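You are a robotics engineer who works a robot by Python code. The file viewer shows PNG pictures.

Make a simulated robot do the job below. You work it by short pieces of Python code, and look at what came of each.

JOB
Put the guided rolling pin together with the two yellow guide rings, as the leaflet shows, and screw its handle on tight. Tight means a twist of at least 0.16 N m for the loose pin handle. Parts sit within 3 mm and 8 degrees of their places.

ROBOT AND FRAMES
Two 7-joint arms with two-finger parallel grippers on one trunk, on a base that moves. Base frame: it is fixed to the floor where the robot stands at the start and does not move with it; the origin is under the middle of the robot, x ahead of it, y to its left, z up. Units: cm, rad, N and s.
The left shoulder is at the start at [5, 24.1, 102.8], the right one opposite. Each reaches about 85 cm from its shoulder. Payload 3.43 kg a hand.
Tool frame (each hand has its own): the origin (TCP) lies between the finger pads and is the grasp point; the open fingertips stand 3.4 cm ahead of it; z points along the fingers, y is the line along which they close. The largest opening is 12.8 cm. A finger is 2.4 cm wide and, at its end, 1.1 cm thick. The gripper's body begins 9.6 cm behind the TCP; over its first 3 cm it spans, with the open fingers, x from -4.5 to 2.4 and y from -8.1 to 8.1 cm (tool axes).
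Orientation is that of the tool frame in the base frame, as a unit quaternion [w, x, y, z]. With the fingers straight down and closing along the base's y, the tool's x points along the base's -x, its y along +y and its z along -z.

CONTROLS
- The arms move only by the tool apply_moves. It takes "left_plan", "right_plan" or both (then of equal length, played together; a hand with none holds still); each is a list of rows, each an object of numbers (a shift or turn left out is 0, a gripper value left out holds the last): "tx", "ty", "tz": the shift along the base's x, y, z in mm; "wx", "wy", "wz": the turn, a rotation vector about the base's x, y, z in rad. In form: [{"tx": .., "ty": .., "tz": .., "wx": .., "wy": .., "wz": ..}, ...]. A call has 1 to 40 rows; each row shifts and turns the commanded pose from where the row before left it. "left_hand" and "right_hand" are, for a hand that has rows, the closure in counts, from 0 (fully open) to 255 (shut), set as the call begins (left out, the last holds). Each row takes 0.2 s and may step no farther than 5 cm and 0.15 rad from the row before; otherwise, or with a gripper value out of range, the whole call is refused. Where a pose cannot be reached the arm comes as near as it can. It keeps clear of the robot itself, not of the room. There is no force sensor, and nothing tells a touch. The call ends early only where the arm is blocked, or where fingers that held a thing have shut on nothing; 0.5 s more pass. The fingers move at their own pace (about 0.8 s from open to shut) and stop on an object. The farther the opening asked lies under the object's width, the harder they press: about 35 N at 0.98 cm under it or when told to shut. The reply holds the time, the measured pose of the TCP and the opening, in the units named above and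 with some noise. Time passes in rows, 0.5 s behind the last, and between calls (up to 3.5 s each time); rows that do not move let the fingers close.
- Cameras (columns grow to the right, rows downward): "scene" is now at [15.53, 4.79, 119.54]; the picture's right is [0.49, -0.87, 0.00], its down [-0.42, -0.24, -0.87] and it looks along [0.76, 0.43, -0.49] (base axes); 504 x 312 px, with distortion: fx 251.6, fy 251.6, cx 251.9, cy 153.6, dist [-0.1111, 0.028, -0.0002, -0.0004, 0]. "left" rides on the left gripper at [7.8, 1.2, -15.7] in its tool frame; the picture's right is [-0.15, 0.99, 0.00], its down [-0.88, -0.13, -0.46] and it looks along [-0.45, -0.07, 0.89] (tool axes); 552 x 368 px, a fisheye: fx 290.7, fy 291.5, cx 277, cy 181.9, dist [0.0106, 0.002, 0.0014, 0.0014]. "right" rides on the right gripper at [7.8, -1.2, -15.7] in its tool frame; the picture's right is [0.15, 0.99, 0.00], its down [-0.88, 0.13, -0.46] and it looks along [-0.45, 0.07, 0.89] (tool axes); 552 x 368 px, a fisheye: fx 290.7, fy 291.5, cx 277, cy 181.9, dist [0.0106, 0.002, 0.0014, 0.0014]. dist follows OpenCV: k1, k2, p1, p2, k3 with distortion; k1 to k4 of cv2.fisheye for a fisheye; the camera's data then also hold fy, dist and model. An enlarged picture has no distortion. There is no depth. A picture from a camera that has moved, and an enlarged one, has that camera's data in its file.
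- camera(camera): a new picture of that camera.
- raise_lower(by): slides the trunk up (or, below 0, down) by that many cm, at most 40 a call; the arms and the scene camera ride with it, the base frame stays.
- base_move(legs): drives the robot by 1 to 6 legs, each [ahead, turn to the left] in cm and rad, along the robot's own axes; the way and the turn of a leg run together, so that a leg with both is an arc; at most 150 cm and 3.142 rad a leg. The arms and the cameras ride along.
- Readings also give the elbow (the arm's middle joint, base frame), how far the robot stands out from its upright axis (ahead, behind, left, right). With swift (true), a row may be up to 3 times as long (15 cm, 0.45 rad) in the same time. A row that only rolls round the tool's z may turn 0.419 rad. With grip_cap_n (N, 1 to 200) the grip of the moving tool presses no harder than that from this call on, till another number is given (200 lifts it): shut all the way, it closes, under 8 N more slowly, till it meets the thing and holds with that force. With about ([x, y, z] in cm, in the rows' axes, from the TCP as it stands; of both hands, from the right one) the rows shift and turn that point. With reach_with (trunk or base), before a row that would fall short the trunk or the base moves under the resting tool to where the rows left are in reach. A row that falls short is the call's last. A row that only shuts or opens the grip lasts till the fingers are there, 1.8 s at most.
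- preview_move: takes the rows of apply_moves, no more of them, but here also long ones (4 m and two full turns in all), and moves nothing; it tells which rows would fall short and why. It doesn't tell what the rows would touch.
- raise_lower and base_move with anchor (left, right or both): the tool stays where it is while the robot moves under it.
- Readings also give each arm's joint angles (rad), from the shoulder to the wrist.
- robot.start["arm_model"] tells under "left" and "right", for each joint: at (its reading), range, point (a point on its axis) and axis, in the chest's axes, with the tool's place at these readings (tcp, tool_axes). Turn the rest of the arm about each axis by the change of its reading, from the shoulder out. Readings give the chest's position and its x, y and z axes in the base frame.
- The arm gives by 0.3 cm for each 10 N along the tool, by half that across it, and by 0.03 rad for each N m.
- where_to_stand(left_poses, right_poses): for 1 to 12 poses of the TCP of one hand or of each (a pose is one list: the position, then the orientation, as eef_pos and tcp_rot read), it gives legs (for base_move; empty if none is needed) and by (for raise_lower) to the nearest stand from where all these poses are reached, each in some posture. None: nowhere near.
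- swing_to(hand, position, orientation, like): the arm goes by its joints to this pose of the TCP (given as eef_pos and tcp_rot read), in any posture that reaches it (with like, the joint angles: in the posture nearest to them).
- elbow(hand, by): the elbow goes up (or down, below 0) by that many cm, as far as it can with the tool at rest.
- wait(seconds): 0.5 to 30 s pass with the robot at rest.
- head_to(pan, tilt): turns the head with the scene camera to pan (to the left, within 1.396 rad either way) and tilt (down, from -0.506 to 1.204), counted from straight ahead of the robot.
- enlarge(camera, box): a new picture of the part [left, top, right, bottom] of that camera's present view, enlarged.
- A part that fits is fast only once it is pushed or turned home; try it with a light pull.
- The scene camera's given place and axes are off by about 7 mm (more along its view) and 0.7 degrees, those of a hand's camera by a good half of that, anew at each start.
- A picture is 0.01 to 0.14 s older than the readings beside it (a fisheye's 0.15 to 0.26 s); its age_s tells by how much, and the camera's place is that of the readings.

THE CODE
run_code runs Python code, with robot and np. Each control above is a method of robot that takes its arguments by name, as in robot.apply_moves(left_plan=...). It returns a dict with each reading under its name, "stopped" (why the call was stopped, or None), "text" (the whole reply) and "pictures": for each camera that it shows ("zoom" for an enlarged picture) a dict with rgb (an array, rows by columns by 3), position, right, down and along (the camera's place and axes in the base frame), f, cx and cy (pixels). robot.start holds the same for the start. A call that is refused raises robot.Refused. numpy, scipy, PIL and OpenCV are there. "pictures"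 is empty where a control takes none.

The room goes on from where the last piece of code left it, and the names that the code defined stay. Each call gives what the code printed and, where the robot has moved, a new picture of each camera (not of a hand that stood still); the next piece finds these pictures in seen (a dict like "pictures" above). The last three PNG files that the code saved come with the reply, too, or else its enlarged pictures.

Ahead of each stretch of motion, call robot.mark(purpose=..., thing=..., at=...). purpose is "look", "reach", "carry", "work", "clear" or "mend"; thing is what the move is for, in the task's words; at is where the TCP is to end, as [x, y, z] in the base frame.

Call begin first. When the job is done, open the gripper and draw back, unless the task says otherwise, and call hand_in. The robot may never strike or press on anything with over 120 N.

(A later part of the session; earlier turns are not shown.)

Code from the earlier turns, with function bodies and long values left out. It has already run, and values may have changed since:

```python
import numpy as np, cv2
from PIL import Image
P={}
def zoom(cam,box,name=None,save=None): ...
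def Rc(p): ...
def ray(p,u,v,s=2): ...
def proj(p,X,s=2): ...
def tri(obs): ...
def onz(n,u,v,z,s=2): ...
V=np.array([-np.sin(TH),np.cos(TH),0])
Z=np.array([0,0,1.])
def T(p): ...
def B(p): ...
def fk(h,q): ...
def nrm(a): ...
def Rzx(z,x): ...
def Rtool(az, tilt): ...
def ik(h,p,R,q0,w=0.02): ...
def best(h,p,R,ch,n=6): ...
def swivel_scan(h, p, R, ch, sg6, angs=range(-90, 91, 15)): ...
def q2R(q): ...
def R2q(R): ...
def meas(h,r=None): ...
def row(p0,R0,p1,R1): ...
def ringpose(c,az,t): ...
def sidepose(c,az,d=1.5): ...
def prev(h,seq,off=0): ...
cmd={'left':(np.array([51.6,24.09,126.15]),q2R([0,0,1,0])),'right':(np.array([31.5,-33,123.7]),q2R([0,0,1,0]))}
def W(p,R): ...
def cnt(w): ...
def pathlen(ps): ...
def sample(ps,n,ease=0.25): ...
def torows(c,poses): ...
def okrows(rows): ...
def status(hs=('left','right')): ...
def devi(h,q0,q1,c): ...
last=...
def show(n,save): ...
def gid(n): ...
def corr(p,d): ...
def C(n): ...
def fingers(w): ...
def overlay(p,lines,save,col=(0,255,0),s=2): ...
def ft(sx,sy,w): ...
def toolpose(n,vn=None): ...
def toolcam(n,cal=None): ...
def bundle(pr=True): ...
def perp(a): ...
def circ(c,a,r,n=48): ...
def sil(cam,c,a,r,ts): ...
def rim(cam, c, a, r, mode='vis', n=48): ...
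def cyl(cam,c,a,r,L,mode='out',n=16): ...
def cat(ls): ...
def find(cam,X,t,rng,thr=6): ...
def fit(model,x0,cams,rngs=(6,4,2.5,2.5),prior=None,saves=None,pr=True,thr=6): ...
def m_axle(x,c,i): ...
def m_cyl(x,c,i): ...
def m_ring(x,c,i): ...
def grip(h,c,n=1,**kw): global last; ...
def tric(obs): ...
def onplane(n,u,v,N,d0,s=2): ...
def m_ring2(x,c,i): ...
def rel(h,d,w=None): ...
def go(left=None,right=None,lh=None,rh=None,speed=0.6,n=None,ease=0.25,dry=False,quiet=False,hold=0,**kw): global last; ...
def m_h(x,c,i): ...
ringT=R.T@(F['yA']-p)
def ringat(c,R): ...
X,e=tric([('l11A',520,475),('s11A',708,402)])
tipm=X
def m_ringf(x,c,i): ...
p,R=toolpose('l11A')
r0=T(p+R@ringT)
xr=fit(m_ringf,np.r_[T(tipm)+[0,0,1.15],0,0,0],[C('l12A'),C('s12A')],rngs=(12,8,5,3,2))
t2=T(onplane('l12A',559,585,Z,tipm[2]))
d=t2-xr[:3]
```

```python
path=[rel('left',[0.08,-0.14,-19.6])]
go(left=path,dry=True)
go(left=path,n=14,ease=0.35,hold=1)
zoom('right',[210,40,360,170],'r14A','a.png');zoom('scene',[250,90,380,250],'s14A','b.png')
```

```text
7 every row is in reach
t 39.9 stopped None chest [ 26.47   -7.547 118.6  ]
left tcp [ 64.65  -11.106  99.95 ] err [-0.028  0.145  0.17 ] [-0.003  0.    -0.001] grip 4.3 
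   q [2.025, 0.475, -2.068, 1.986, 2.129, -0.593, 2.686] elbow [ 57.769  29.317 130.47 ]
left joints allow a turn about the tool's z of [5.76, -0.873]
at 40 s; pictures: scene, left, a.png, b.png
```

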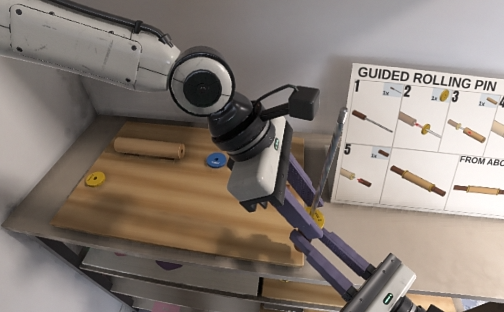

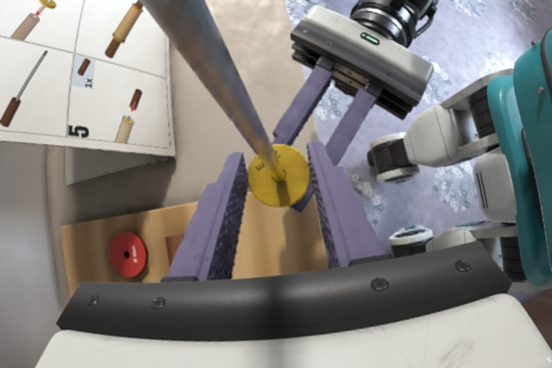

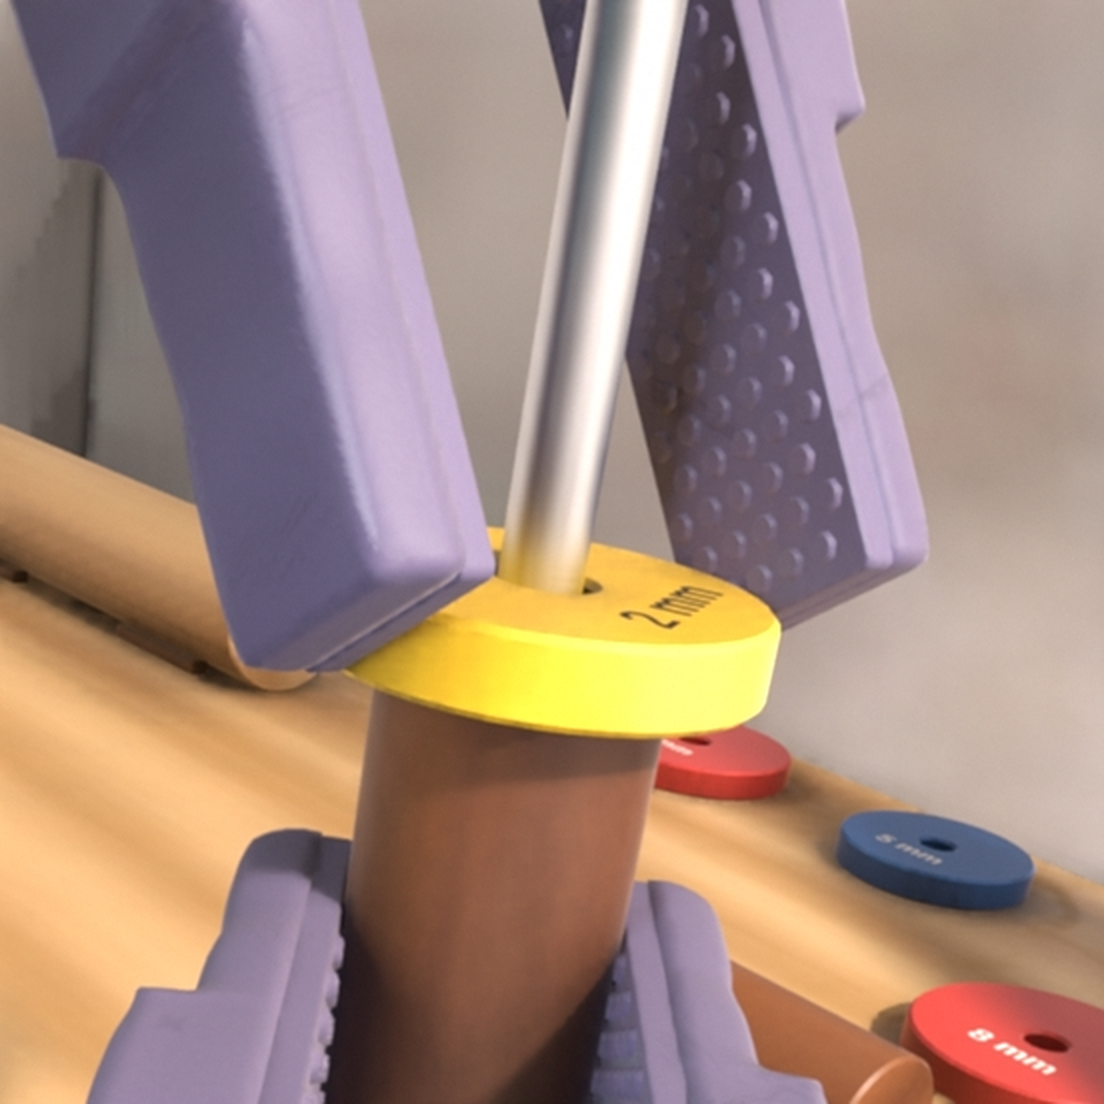

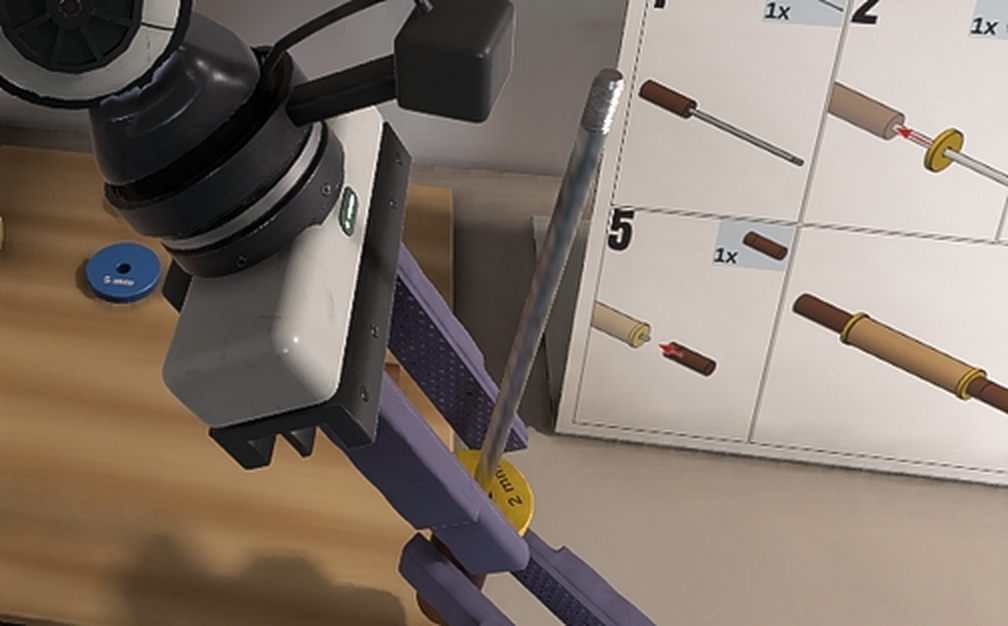

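```python
Rb=Rtool(-90,0);pb=np.array([85.36,27.9,88.95])
robot.mark(purpose='clear',thing='the first yellow guide ring',at=list(rel('left',[0.4,6,1.5])[0]))
grip('left',cnt(6.4))
path=[rel('left',[0.6,6,1.2]),W(pb+[-0.6,-1.5,7.0],Rtool(-90,2)),W(pb,Rb)]
po=go(left=path,dry=True,speed=0.55,ease=0.3)['left']
print(np.round([T(p+R@[0,0,3.4]) for p,R in po],1))
```

```text
t 40.7 stopped None chest [ 26.464  -7.535 118.6  ]
left tcp [ 64.819 -11.169  99.75 ] err [ 0.141  0.082 -0.03 ] [-0.002 -0.001 -0.   ] grip 6.38 
   q [2.021, 0.473, -2.068, 1.983, 2.129, -0.592, 2.684] elbow [ 57.389  29.067 130.34 ]
left joints allow a turn about the tool's z of [5.76, -0.873]
19 every row is in reach
[[ 64.6 -12.9  97.1]
 [ 64.6 -11.9  97.3]
 [ 64.8 -10.2  97.8]
 [ 65.1  -7.9  98.2]
 [ 65.6  -5.   98.1]
 [ 67.   -1.2  97.9]
 [ 69.    2.9  97.6]
 [ 71.4   7.   97.2]
 [ 74.1  11.   96.8]
 [ 76.8  14.8  96.2]
 [ 79.4  18.3  95.5]
 [ 81.7  21.4  94.7]
 [ 83.5  24.   93.9]
 [ 84.6  25.8  92.9]
 [ 85.   26.8  91.5]
 [ 85.2  27.4  89.1]
 [ 85.3  27.7  87.1]
 [ 85.4  27.9  85.9]
 [ 85.4  27.9  85.6]]
at 41 s; pictures: scene, left
```

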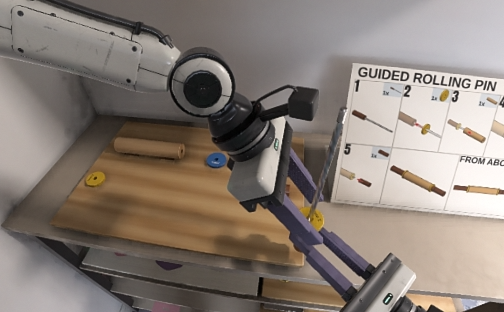

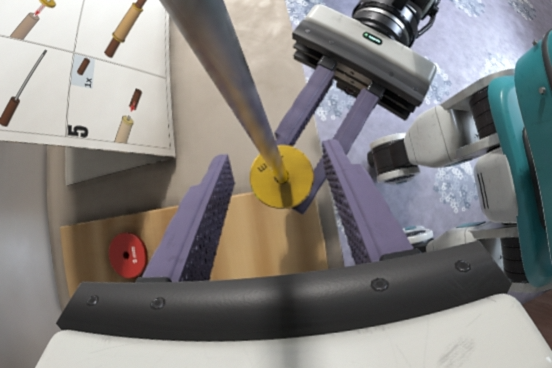

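```python
path=[rel('left',[0.6,6,1.2]),W(pb+[-0.3,-1.5,7.0],Rtool(-90,2)),W(pb,Rb)]
robot.mark(purpose='reach',thing='the pin barrel',at=list(B(pb)))
go(left=path,speed=0.55,ease=0.3,hold=1)
zoom('left',[170,20,390,270],'l15A','a.png');zoom('scene',[90,110,210,185],'s15A','b.png');zoom('right',[210,40,360,170],'r15A','c.png')
zoom('scene',[320,95,370,135],'s15t');zoom('scene',[270,95,380,250],'s15B');zoom('scene',[285,205,335,245],'s15r')
```

```text
t 44.9 stopped None chest [ 26.574  -7.516 118.68 ]
left tcp [85.421 28.091 89.07 ] err [0.061 0.191 0.12 ] [-0.001  0.002 -0.   ] grip 6.38 
   q [1.733, 0.642, -2.159, 1.014, 1.96, -1.236, 1.838] elbow [ 57.365  33.739 121.6  ]
left joints allow a turn about the tool's z of [4.887, -1.222]
at 45 s; pictures: scene, right, left, a.png, b.png, c.png
```

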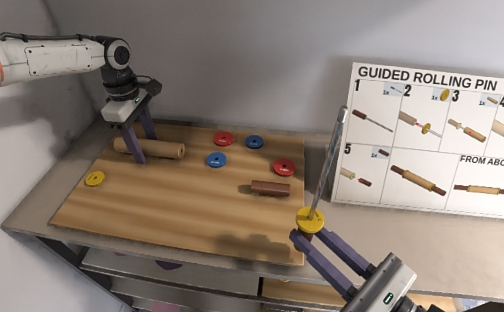

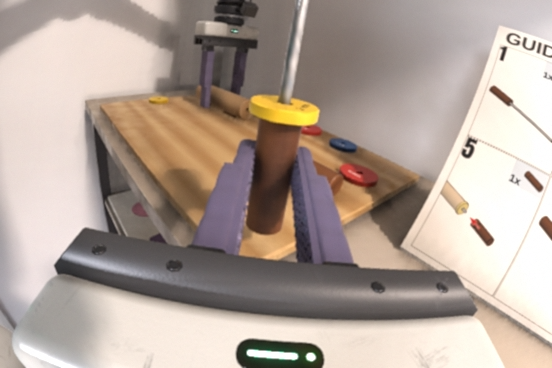

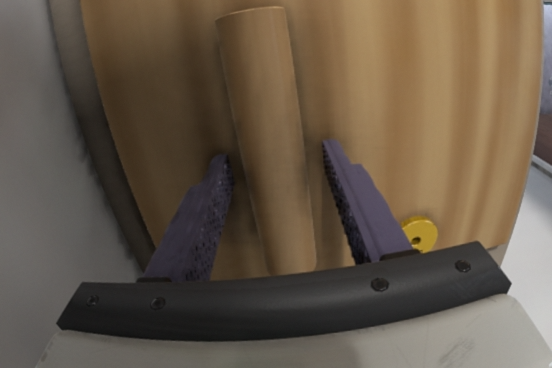

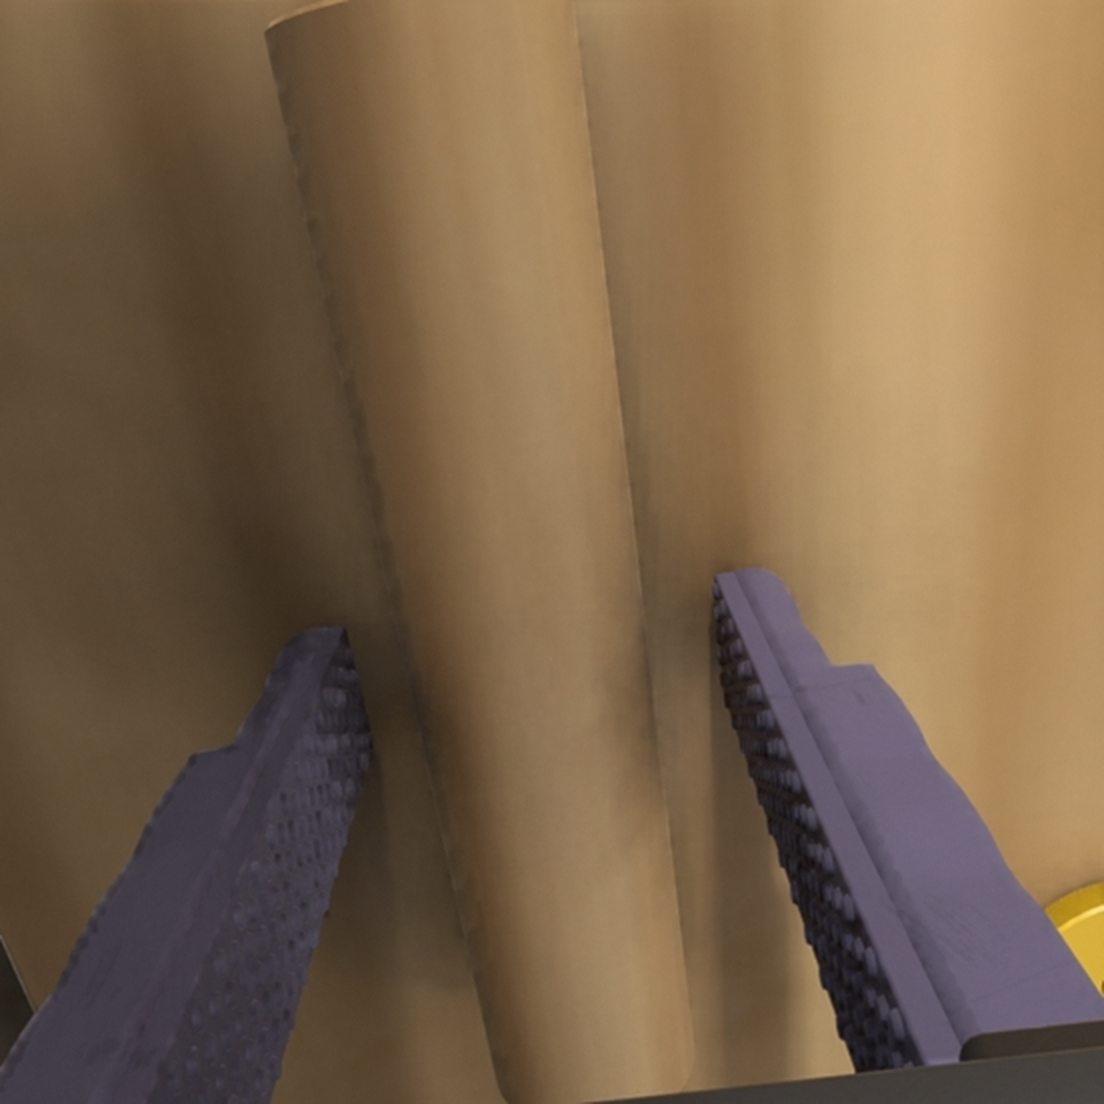

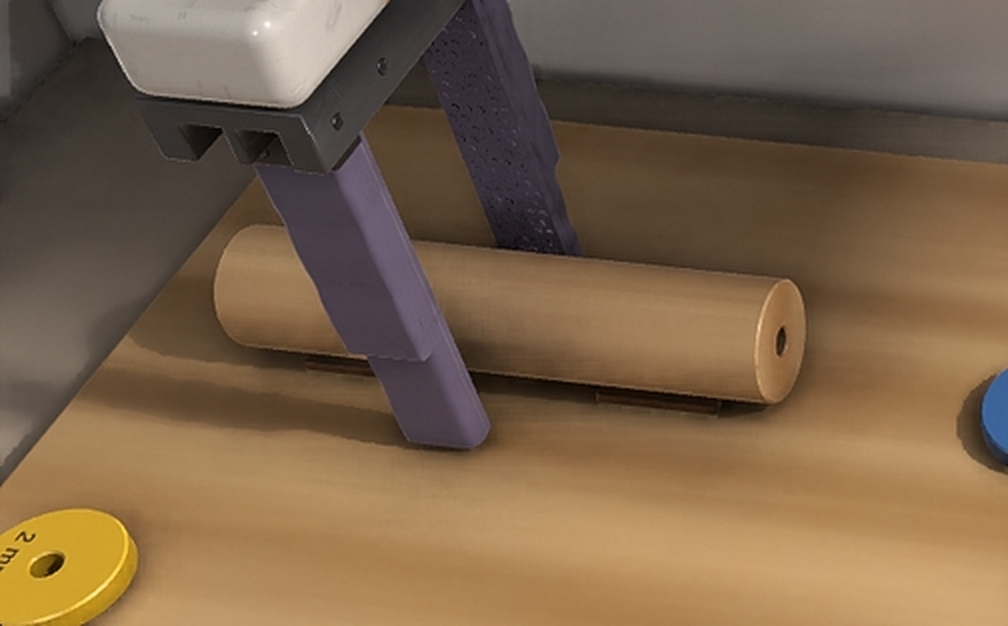

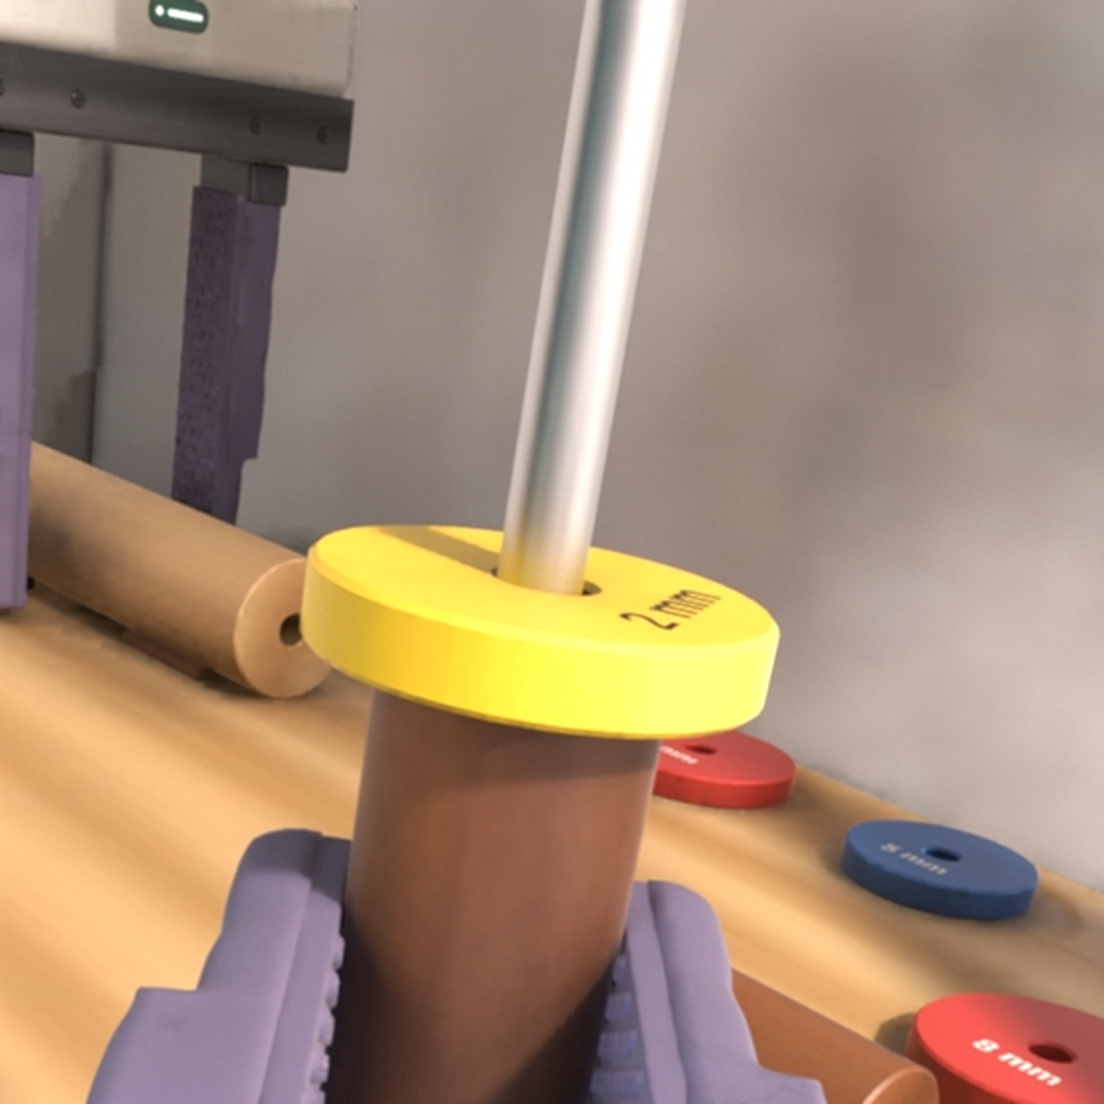

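```python
grip('left',255,grip_cap_n=200)
zoom('left',[170,0,390,285],'l16A')
p,R=toolpose('l16A');barT=R.T@(B([85.38,35.92,87.26])-p);print('barrel mouth in tool',barT)
def m_tip(x,c,i): return [rim(c,B([x[0],x[1],tipm[2]]),Z,0.295,'all',24)]
for n in('s10t','s15t'): xt=fit(m_tip,T(tipm)[:2],[C(n)],rngs=(10,6,3,2),saves={0:'a.png'})
def barat(c,R): return W(np.array(c)-R@barT,R)
tip=T(tipm);Rbi=Rtool(-93,90)
path=[rel('left',[-0.3,-0.2,5]),W(np.array([77,14,112]),Rtool(-91,45)),barat(tip+[3.5,5,1.8],Rbi)]
po=go(left=path,dry=True,speed=0.5,ease=0.3)['left']
print(np.round([np.r_[T(p+R@barT),T(p+R@(barT+[18,0,0])),T(p+R@[10.7,0,-18])] for p,R in po[::2]],1))
print(prev('left',path+[barat(tip+[0,0,0.4],Rbi),barat(tip+[0,0,-21],Rbi)]))
```

```text
t 46.2 stopped None chest [ 26.586  -7.509 118.68 ]
left tcp [85.443 28.095 89.11 ] err [0.083 0.195 0.16 ] [-0.002 -0.004 -0.   ] grip 3.91 
   q [1.735, 0.646, -2.159, 1.023, 1.957, -1.23, 1.843] elbow [ 57.272  34.186 122.01 ]
left joints allow a turn about the tool's z of [4.887, -1.222]
barrel mouth in tool [-7.89 -0.01  1.63]
x [ 64.552 -12.202] sd [0.003 0.002] med 0.03 [24]
x [ 64.391 -12.085] sd [0.006 0.004] med 0.47 [11]
24 every row is in reach
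[[ 85.4  35.8  87.6  85.4  17.8  87.6  85.4  17.2 107.2]
 [ 85.3  35.7  89.6  85.3  17.7  89.6  85.3  17.2 109.2]
 [ 85.   35.5  92.9  85.   17.5  93.4  85.   17.4 113. ]
 [ 83.9  33.4  96.   83.8  15.8  99.6  83.8  19.1 119. ]
 [ 81.7  29.   99.4  81.6  12.5 106.5  81.7  19.7 124.7]
 [ 79.1  23.3 102.5  78.9   8.6 112.8  79.1  19.4 129.2]
 [ 76.7  17.6 105.8  76.5   5.2 118.9  76.8  19.1 132.8]
 [ 74.5  11.6 109.3  74.3   2.2 124.7  74.7  18.6 135.4]
 [ 72.1   5.  113.   72.   -1.1 129.9  72.7  17.1 137.1]
 [ 70.1  -0.8 116.2  70.   -4.  133.9  70.9  15.2 137.9]
 [ 68.8  -4.8 118.3  68.7  -6.  136.3  69.7  13.6 138.1]
 [ 68.1  -6.9 119.4  68.1  -7.  137.4  69.1  12.6 138.2]]
every row is in reach
at 46 s; pictures: scene, left, a.png
```

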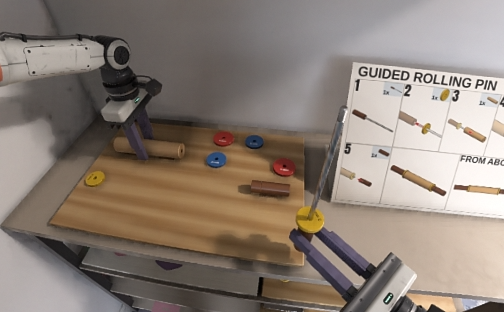

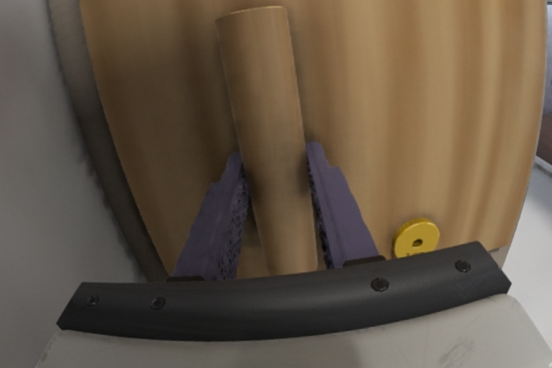

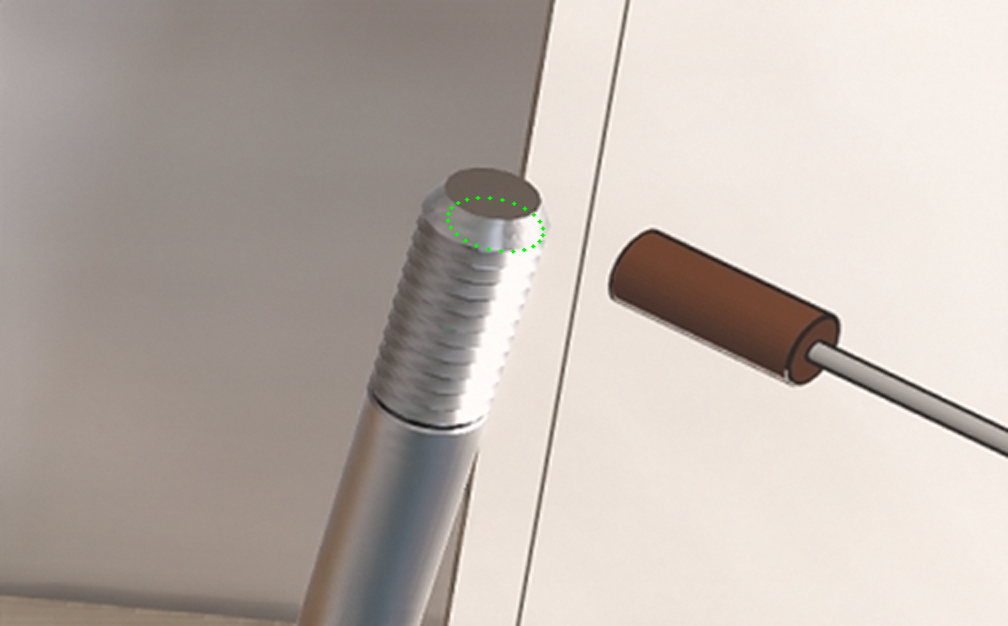

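```python
path=[rel('left',[-0.4,-0.2,5]),W(np.array([74,14,111]),Rtool(-91,45)),barat(tip+[3.5,5,1.8],Rbi)]
robot.mark(purpose='carry',thing='the pin barrel',at=list(barat(tip+[0,0,-20.9],Rbi)[0]))
go(left=path,speed=0.5,ease=0.3,hold=2)
zoom('left',[170,0,390,285],'l17A','a.png');zoom('left',[190,180,340,290],'l17t','b.png');zoom('scene',[235,0,385,150],'s17A','c.png')
zoom('scene',[320,95,370,135],'s17t');zoom('scene',[270,95,380,250],'s17B');zoom('left',[30,80,260,300],'l17B');zoom('right',[200,0,400,250],'r17A')
```

```text
t 47.7 stopped stopped in row 6 (left hand): the held thing left the tool; the commanded pose is now the measured one chest [ 26.536  -7.504 118.68 ]
left tcp [84.281 27.509 95.8  ] err [ 16.2    33.013 -31.664] [ 1.493 -0.041  0.044] grip 0.01 
   q [1.85, 0.721, -2.089, 1.094, 1.988, -1.36, 1.841] elbow [ 55.694  35.966 124.45 ]
left joints allow a turn about the tool's z of [4.887, -1.222]
stopped in row 6 (left hand) the held thing left the tool; the commanded pose is now the measured one
at 48 s; pictures: scene, right, left, a.png, b.png, c.png
```

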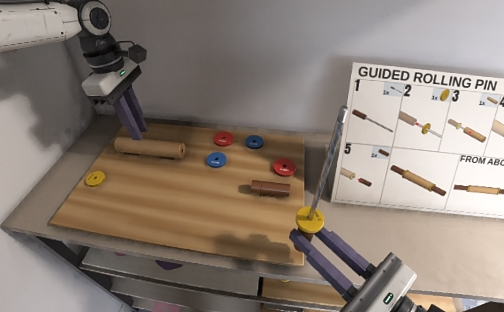

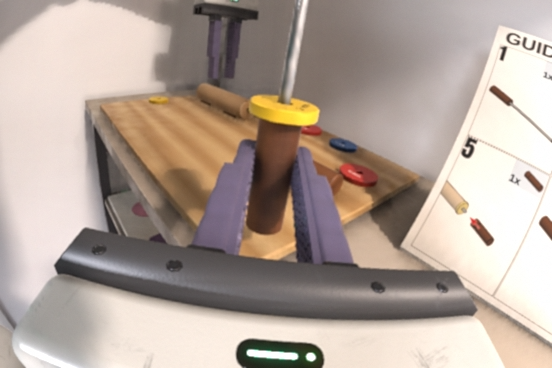

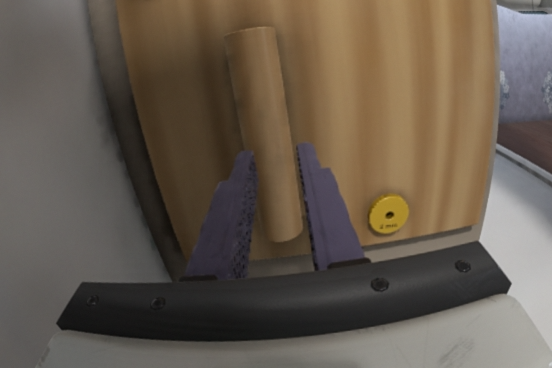

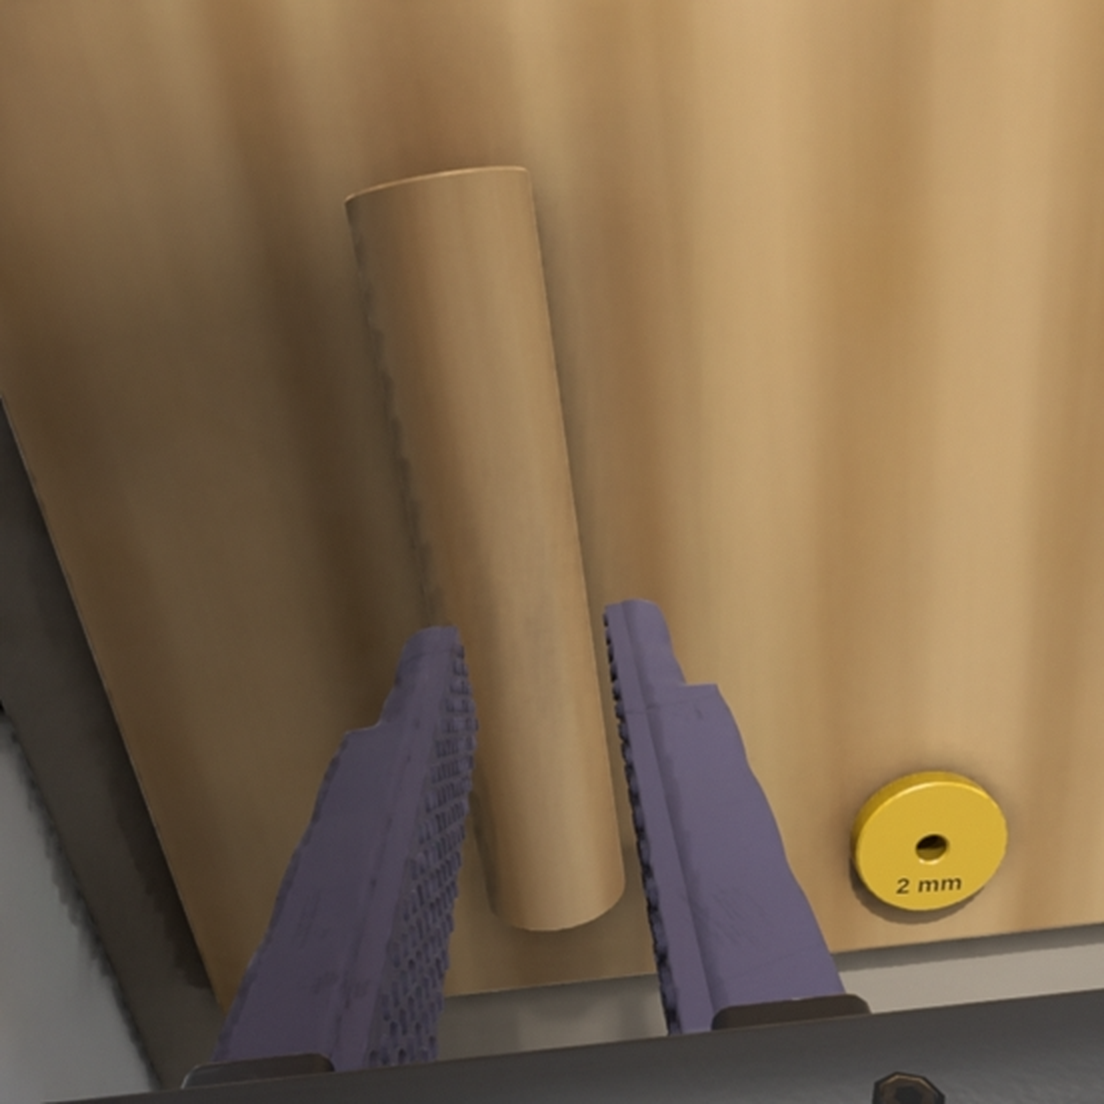

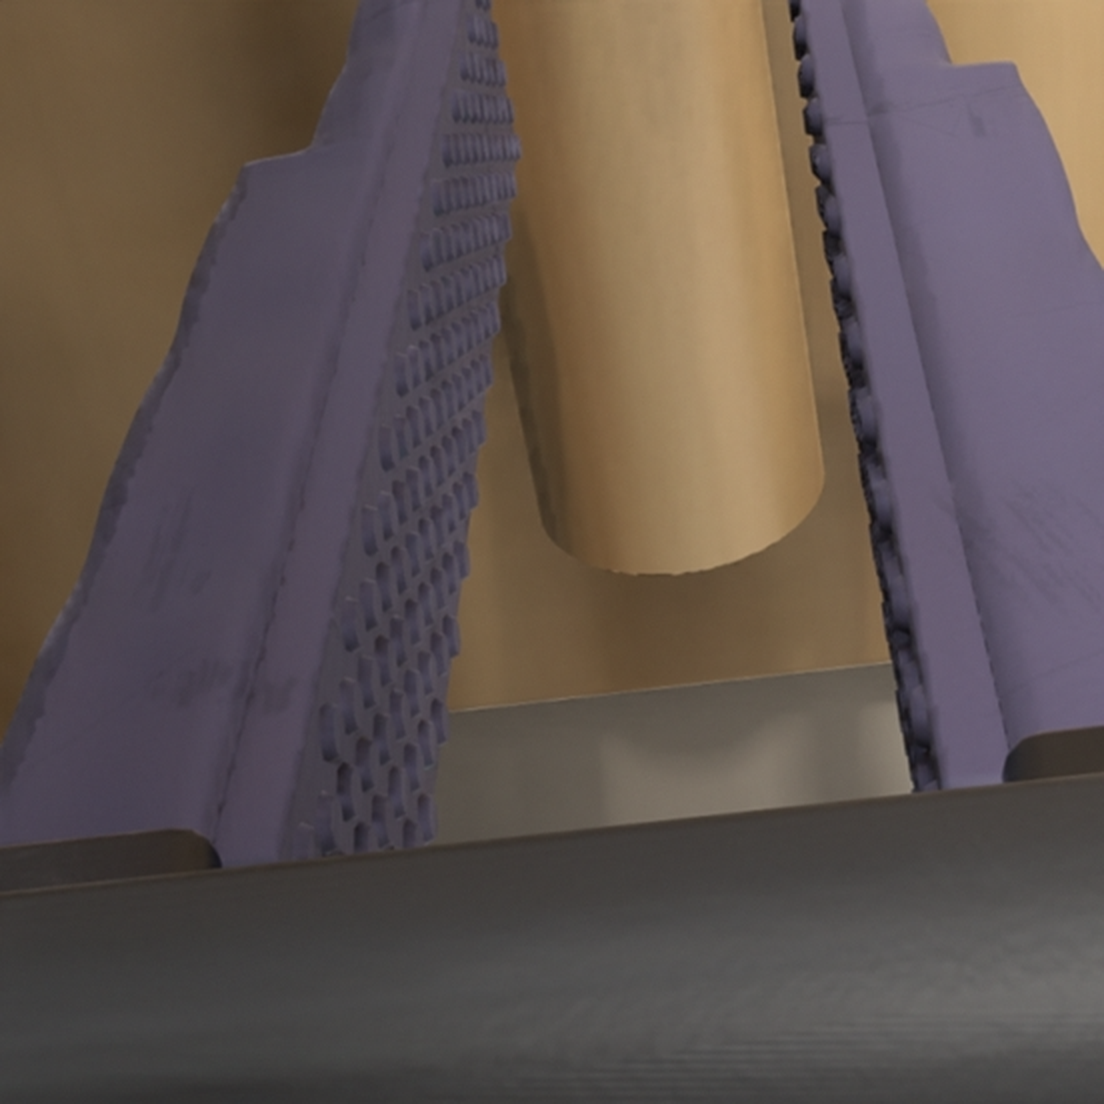

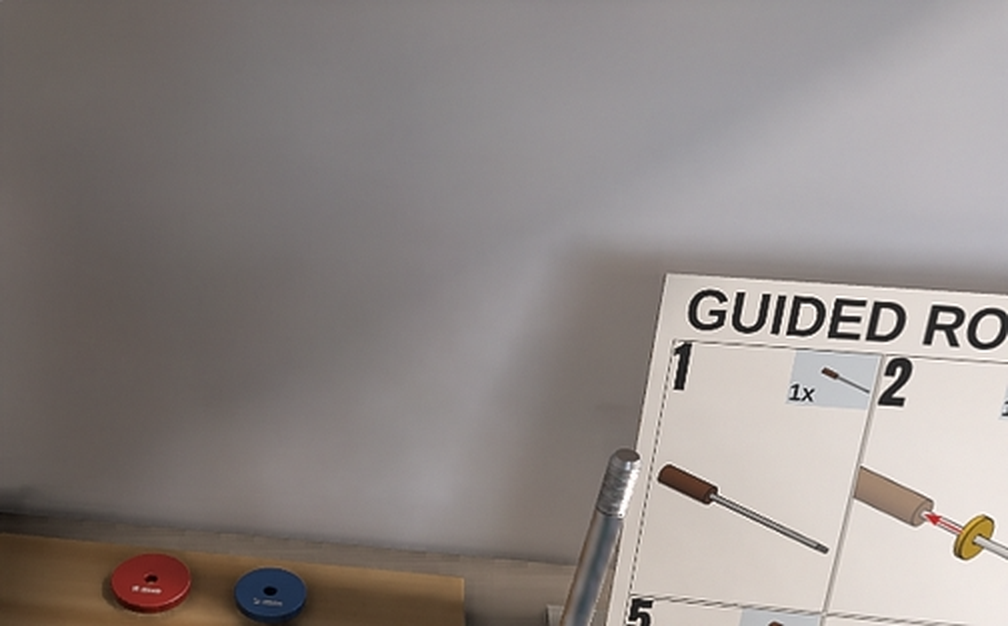

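```python
print(last['text']);print([(n,P[n]['age_s']) for n in('l17A','s17A','r17A','l16A')])
cmd['left']=meas('left')
zoom('scene',[90,90,210,185],'s18A','a.png');zoom('right',[170,0,290,130],'r18A','b.png');zoom('left',[170,0,420,285],'l18A')
xb=fit(m_cyl,[85.4,17.9,87.26,0,0,2.0,18],[C('s18A')],prior=lambda x:np.array([(x[2]-87.26)/0.01,(x[5]-2)/0.01,x[4]/0.001]))
xb0=fit(m_cyl,[85.4,17.9,87.26,0,0,2.0,18],[C('s15A')],prior=lambda x:np.array([(x[2]-87.26)/0.01,(x[5]-2)/0.01,x[4]/0.001]))
show('l16A','c.png')
```

```text
time_s: 47.7
left_eef_pos: [72.54, 50.97, 95.8]
left_tcp_rot: [0.022, 0.803, -0.594, 0.032]
left_grip_width: 0.01
left_joint angles: [1.85, 0.721, -2.089, 1.094, 1.988, -1.36, 1.841]
left_elbow: [42.73, 50.69, 124.45]
right_eef_pos: [64.45, 5.64, 92.88]
right_tcp_rot: [-0.38, 0.597, 0.38, 0.596]
right_grip_width: 2.66
right_joint angles: [-0.293, 0.775, -0.569, 2.241, -2.878, -0.047, 0.157]
right_elbow: [40.93, -42.28, 96.19]
left joints allow a turn about the tool's z of: [4.887, -1.222]
trunk travel left (down, up): [-35.8, 4.3]
robot x, y, heading: [28.0, 0.13, 0.3]
stands out: [64.2, 28.0, 50.3, 52.1]
chest position: [27.57, 0.59, 118.68]
chest axes: [[0.9563, 0.2924, 0.0002], [-0.2924, 0.9563, -0.0001], [-0.0002, 0.0, 1.0]]
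head pan, tilt: [0.148, 0.796]
stopped in row 6 (left hand): the held thing left the tool; the commanded pose is now the measured one
[('l17A', 0.224), ('s17A', 0.11), ('r17A', 0.197), ('l16A', 0.237)]
x [85.438 17.873 87.26  -0.003 -0.     2.001 17.867] sd [0.017 0.012 0.005 0.002 0.    0.004 0.019] med 0.02 [77]
x [85.355 17.92  87.26  -0.001 -0.     2.002 17.881] sd [0.014 0.01  0.005 0.001 0.    0.004 0.016] med 0.22 [75]
at 48 s; pictures: a.png, b.png, c.png
```

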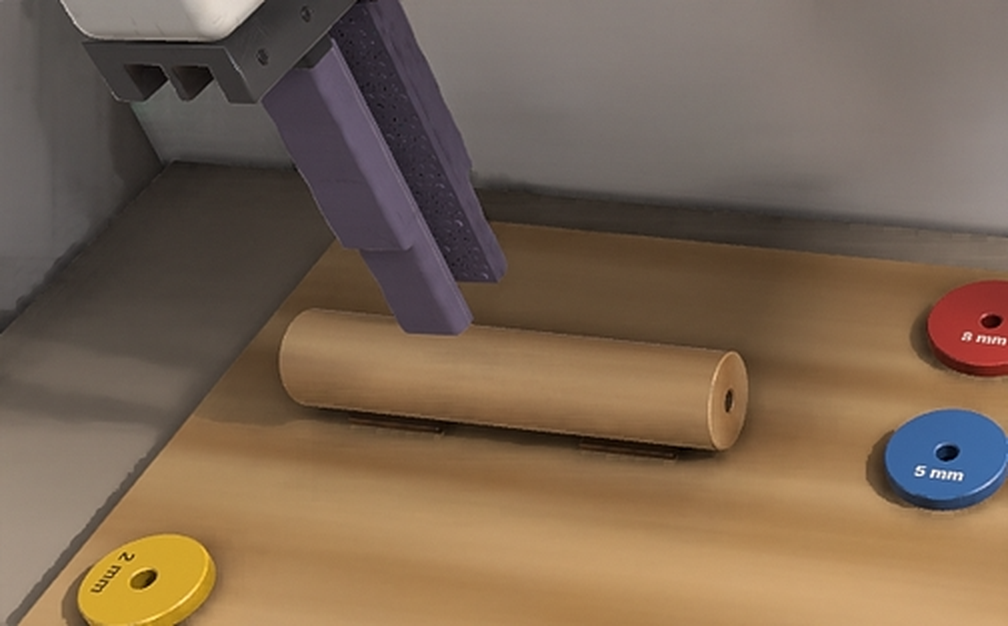

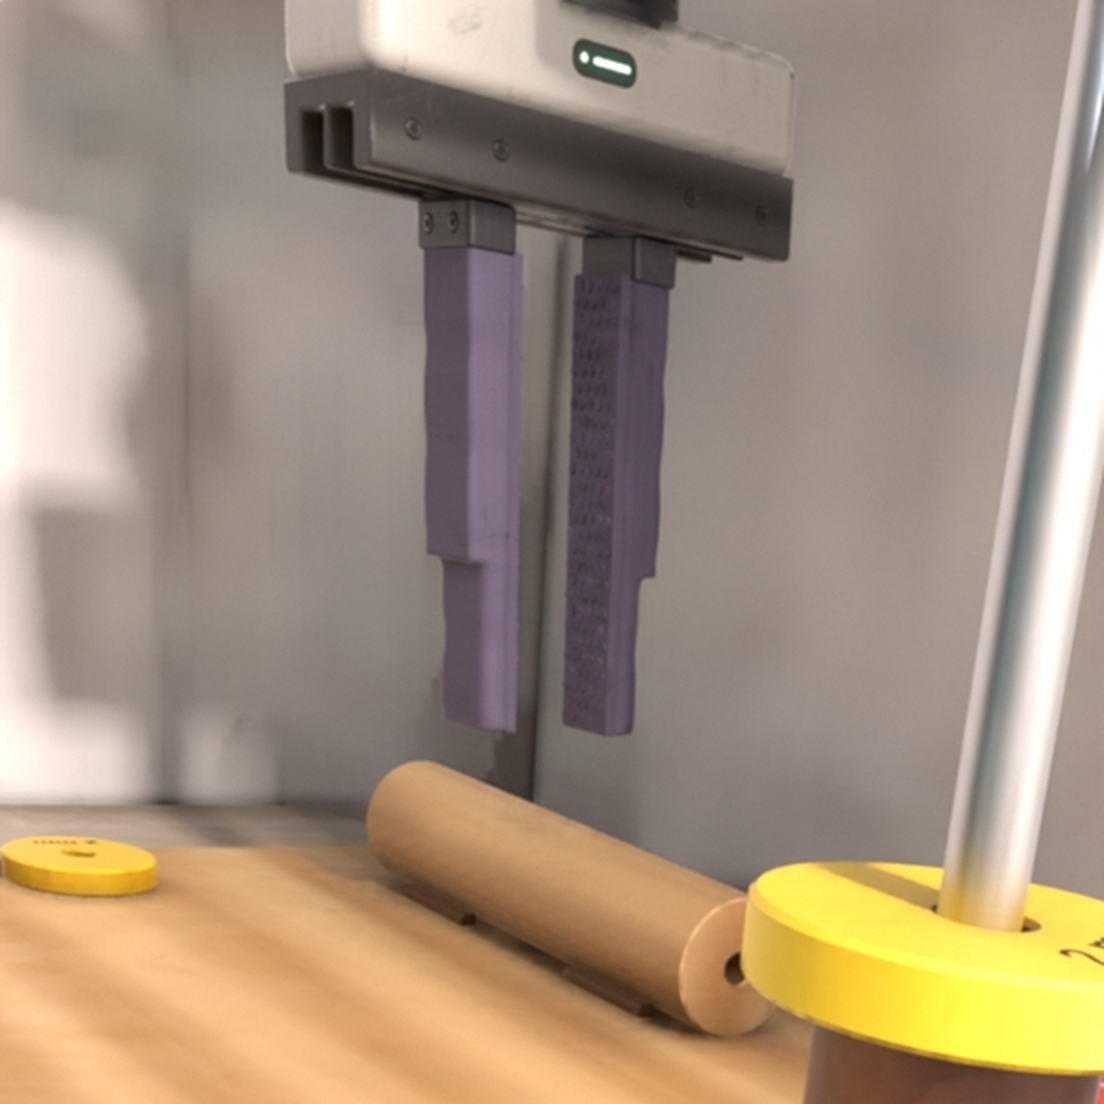

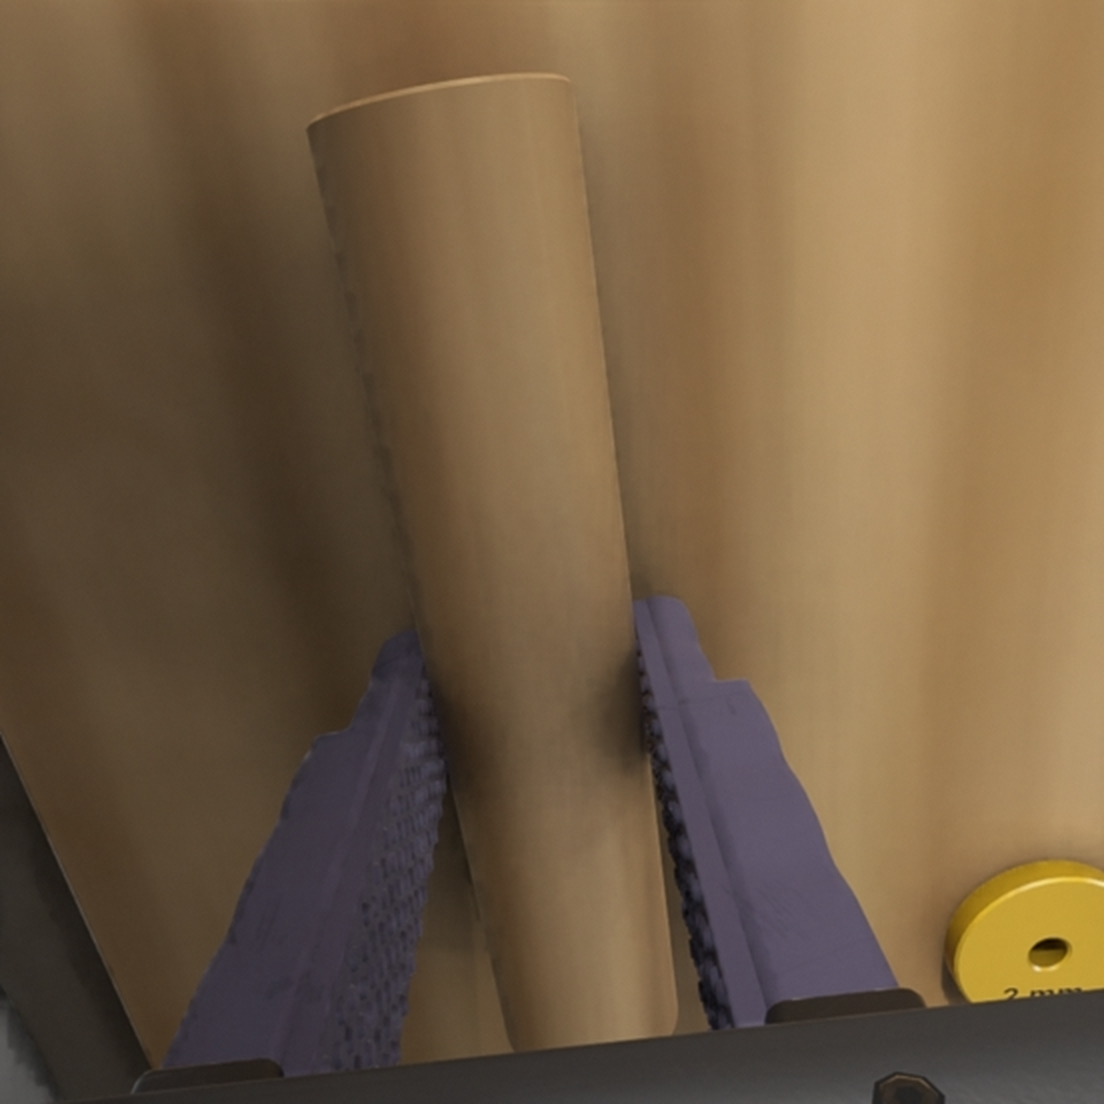

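```python
pb=np.array([85.34,26.9,88.8])
robot.mark(purpose='mend',thing='the pin barrel',at=list(B(pb)))
go(left=[W(pb+[0,0,5.5],Rb)],lh=cnt(6.4),n=3)
if last['left_grip_width']>6:
    go(left=[W(pb,Rb)],n=5,ease=0.4,hold=1)
    zoom('left',[170,0,390,285],'l19A','a.png');zoom('scene',[90,110,210,185],'s19A','b.png')
```

```text
t 48.8 stopped None chest [ 26.555  -7.51  118.68 ]
left tcp [85.285 26.93  94.45 ] err [-0.055  0.03   0.15 ] [-0.001  0.004 -0.   ] grip 6.36 
   q [1.82, 0.649, -2.11, 1.052, 1.943, -1.349, 1.876] elbow [ 56.873  33.942 124.17 ]
left joints allow a turn about the tool's z of [4.887, -1.222]
t 50.4 stopped None chest [ 26.564  -7.513 118.68 ]
left tcp [85.349 26.9   88.92 ] err [0.009 0.    0.12 ] [-0.001  0.004 -0.   ] grip 6.36 
   q [1.709, 0.639, -2.098, 1.028, 1.909, -1.258, 1.874] elbow [ 57.297  33.687 121.03 ]
left joints allow a turn about the tool's z of [4.887, -1.222]
at 50 s; pictures: scene, right, left, a.png, b.png
```

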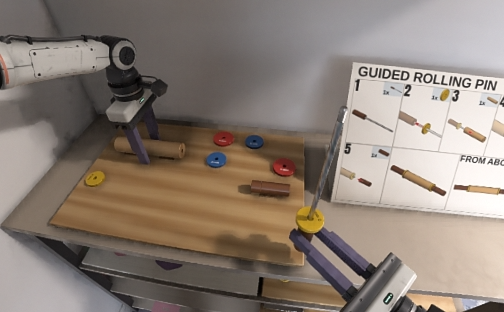

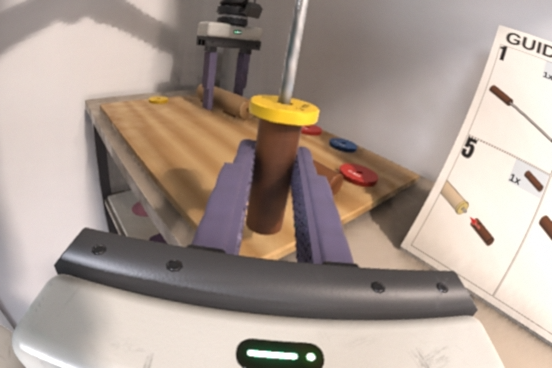

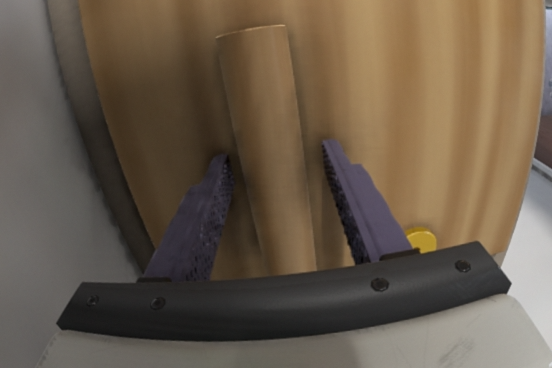

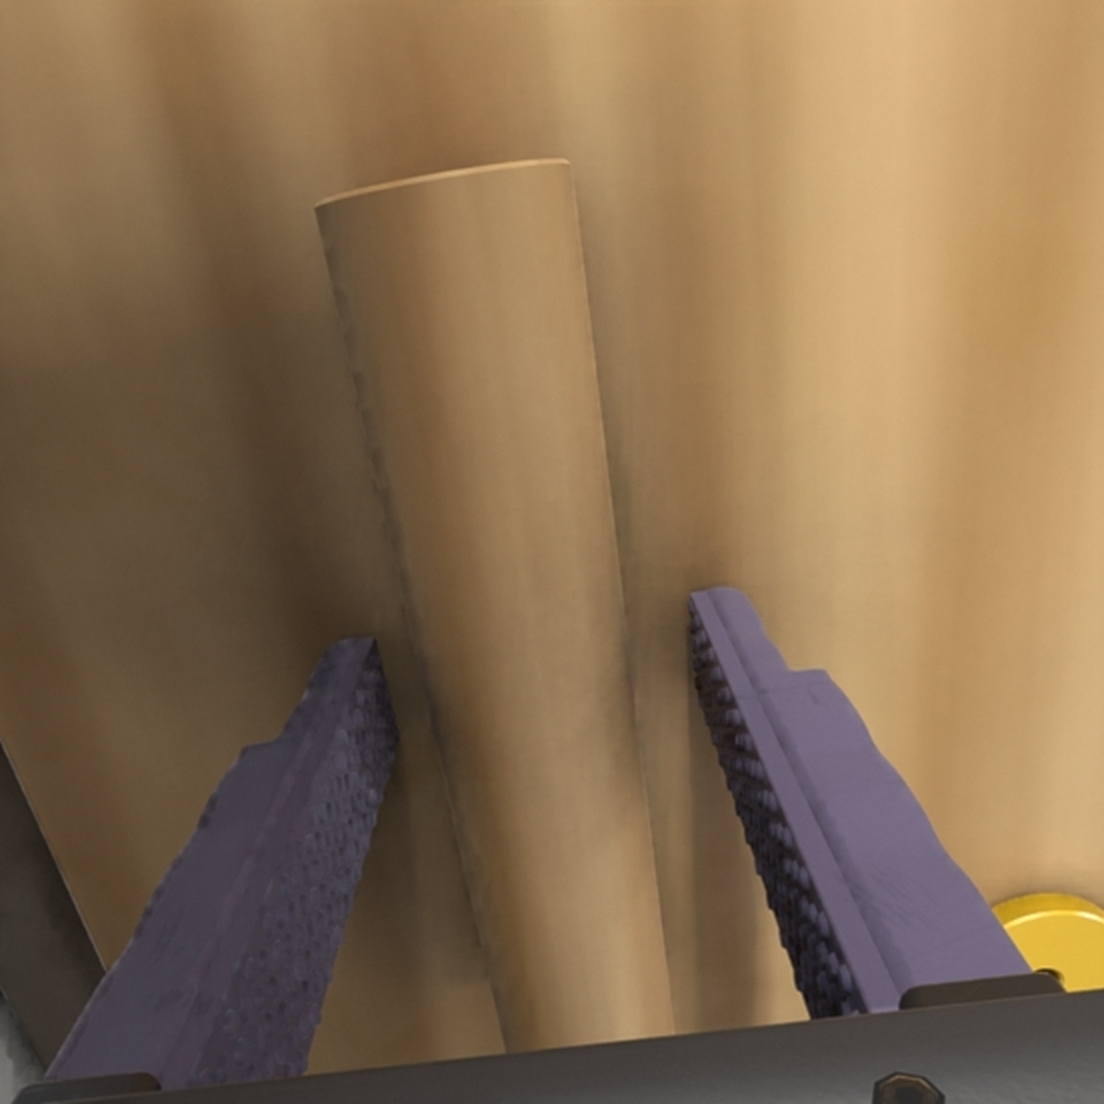

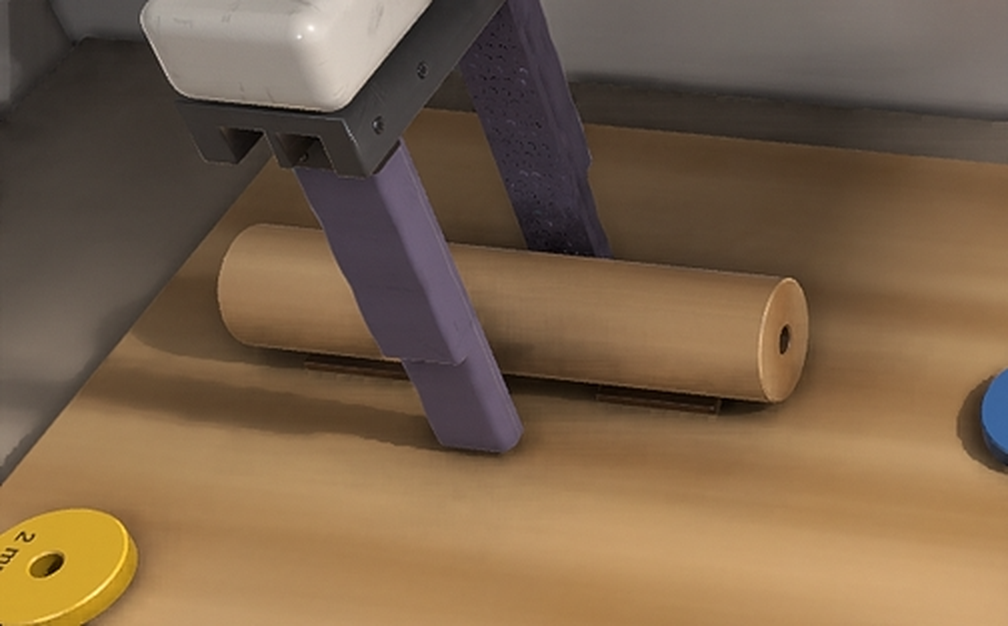

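```python
grip('left',255,n=3)
zoom('left',[170,0,390,285],'l20A')
p,R=toolpose('l20A');barT=R.T@(B([85.39,35.82,87.26])-p);print('barrel mouth in tool',barT)
robot.mark(purpose='carry',thing='the pin barrel',at=list(barat(tip+[0,0,-20.9],Rbi)[0]))
go(left=[rel('left',[0,0,4.5])],n=6,ease=0.4,hold=1)
zoom('left',[170,0,390,285],'l21A');zoom('scene',[90,90,210,185],'s21A','b.png')
Image.fromarray(np.hstack([P['l20A']['rgb'],P['l21A']['rgb']])).save('a.png')
```

```text
t 51.6 stopped None chest [ 26.564  -7.513 118.68 ]
left tcp [85.334 26.884 89.02 ] err [-0.006 -0.016  0.22 ] [-0.001  0.002 -0.   ] grip 3.8 
   q [1.709, 0.639, -2.096, 1.025, 1.911, -1.26, 1.873] elbow [ 57.625  33.869 121.16 ]
left joints allow a turn about the tool's z of [4.887, -1.222]
barrel mouth in tool [-8.909 -0.093  1.765]
t 53.1 stopped None chest [ 26.657  -7.552 118.71 ]
left tcp [85.353 26.982 93.42 ] err [0.013 0.082 0.12 ] [-0.002  0.003 -0.   ] grip 3.8 
   q [1.798, 0.651, -2.103, 1.049, 1.932, -1.332, 1.878] elbow [ 57.082  34.077 123.38 ]
left joints allow a turn about the tool's z of [4.887, -1.222]
at 53 s; pictures: scene, left, b.png, a.png
```

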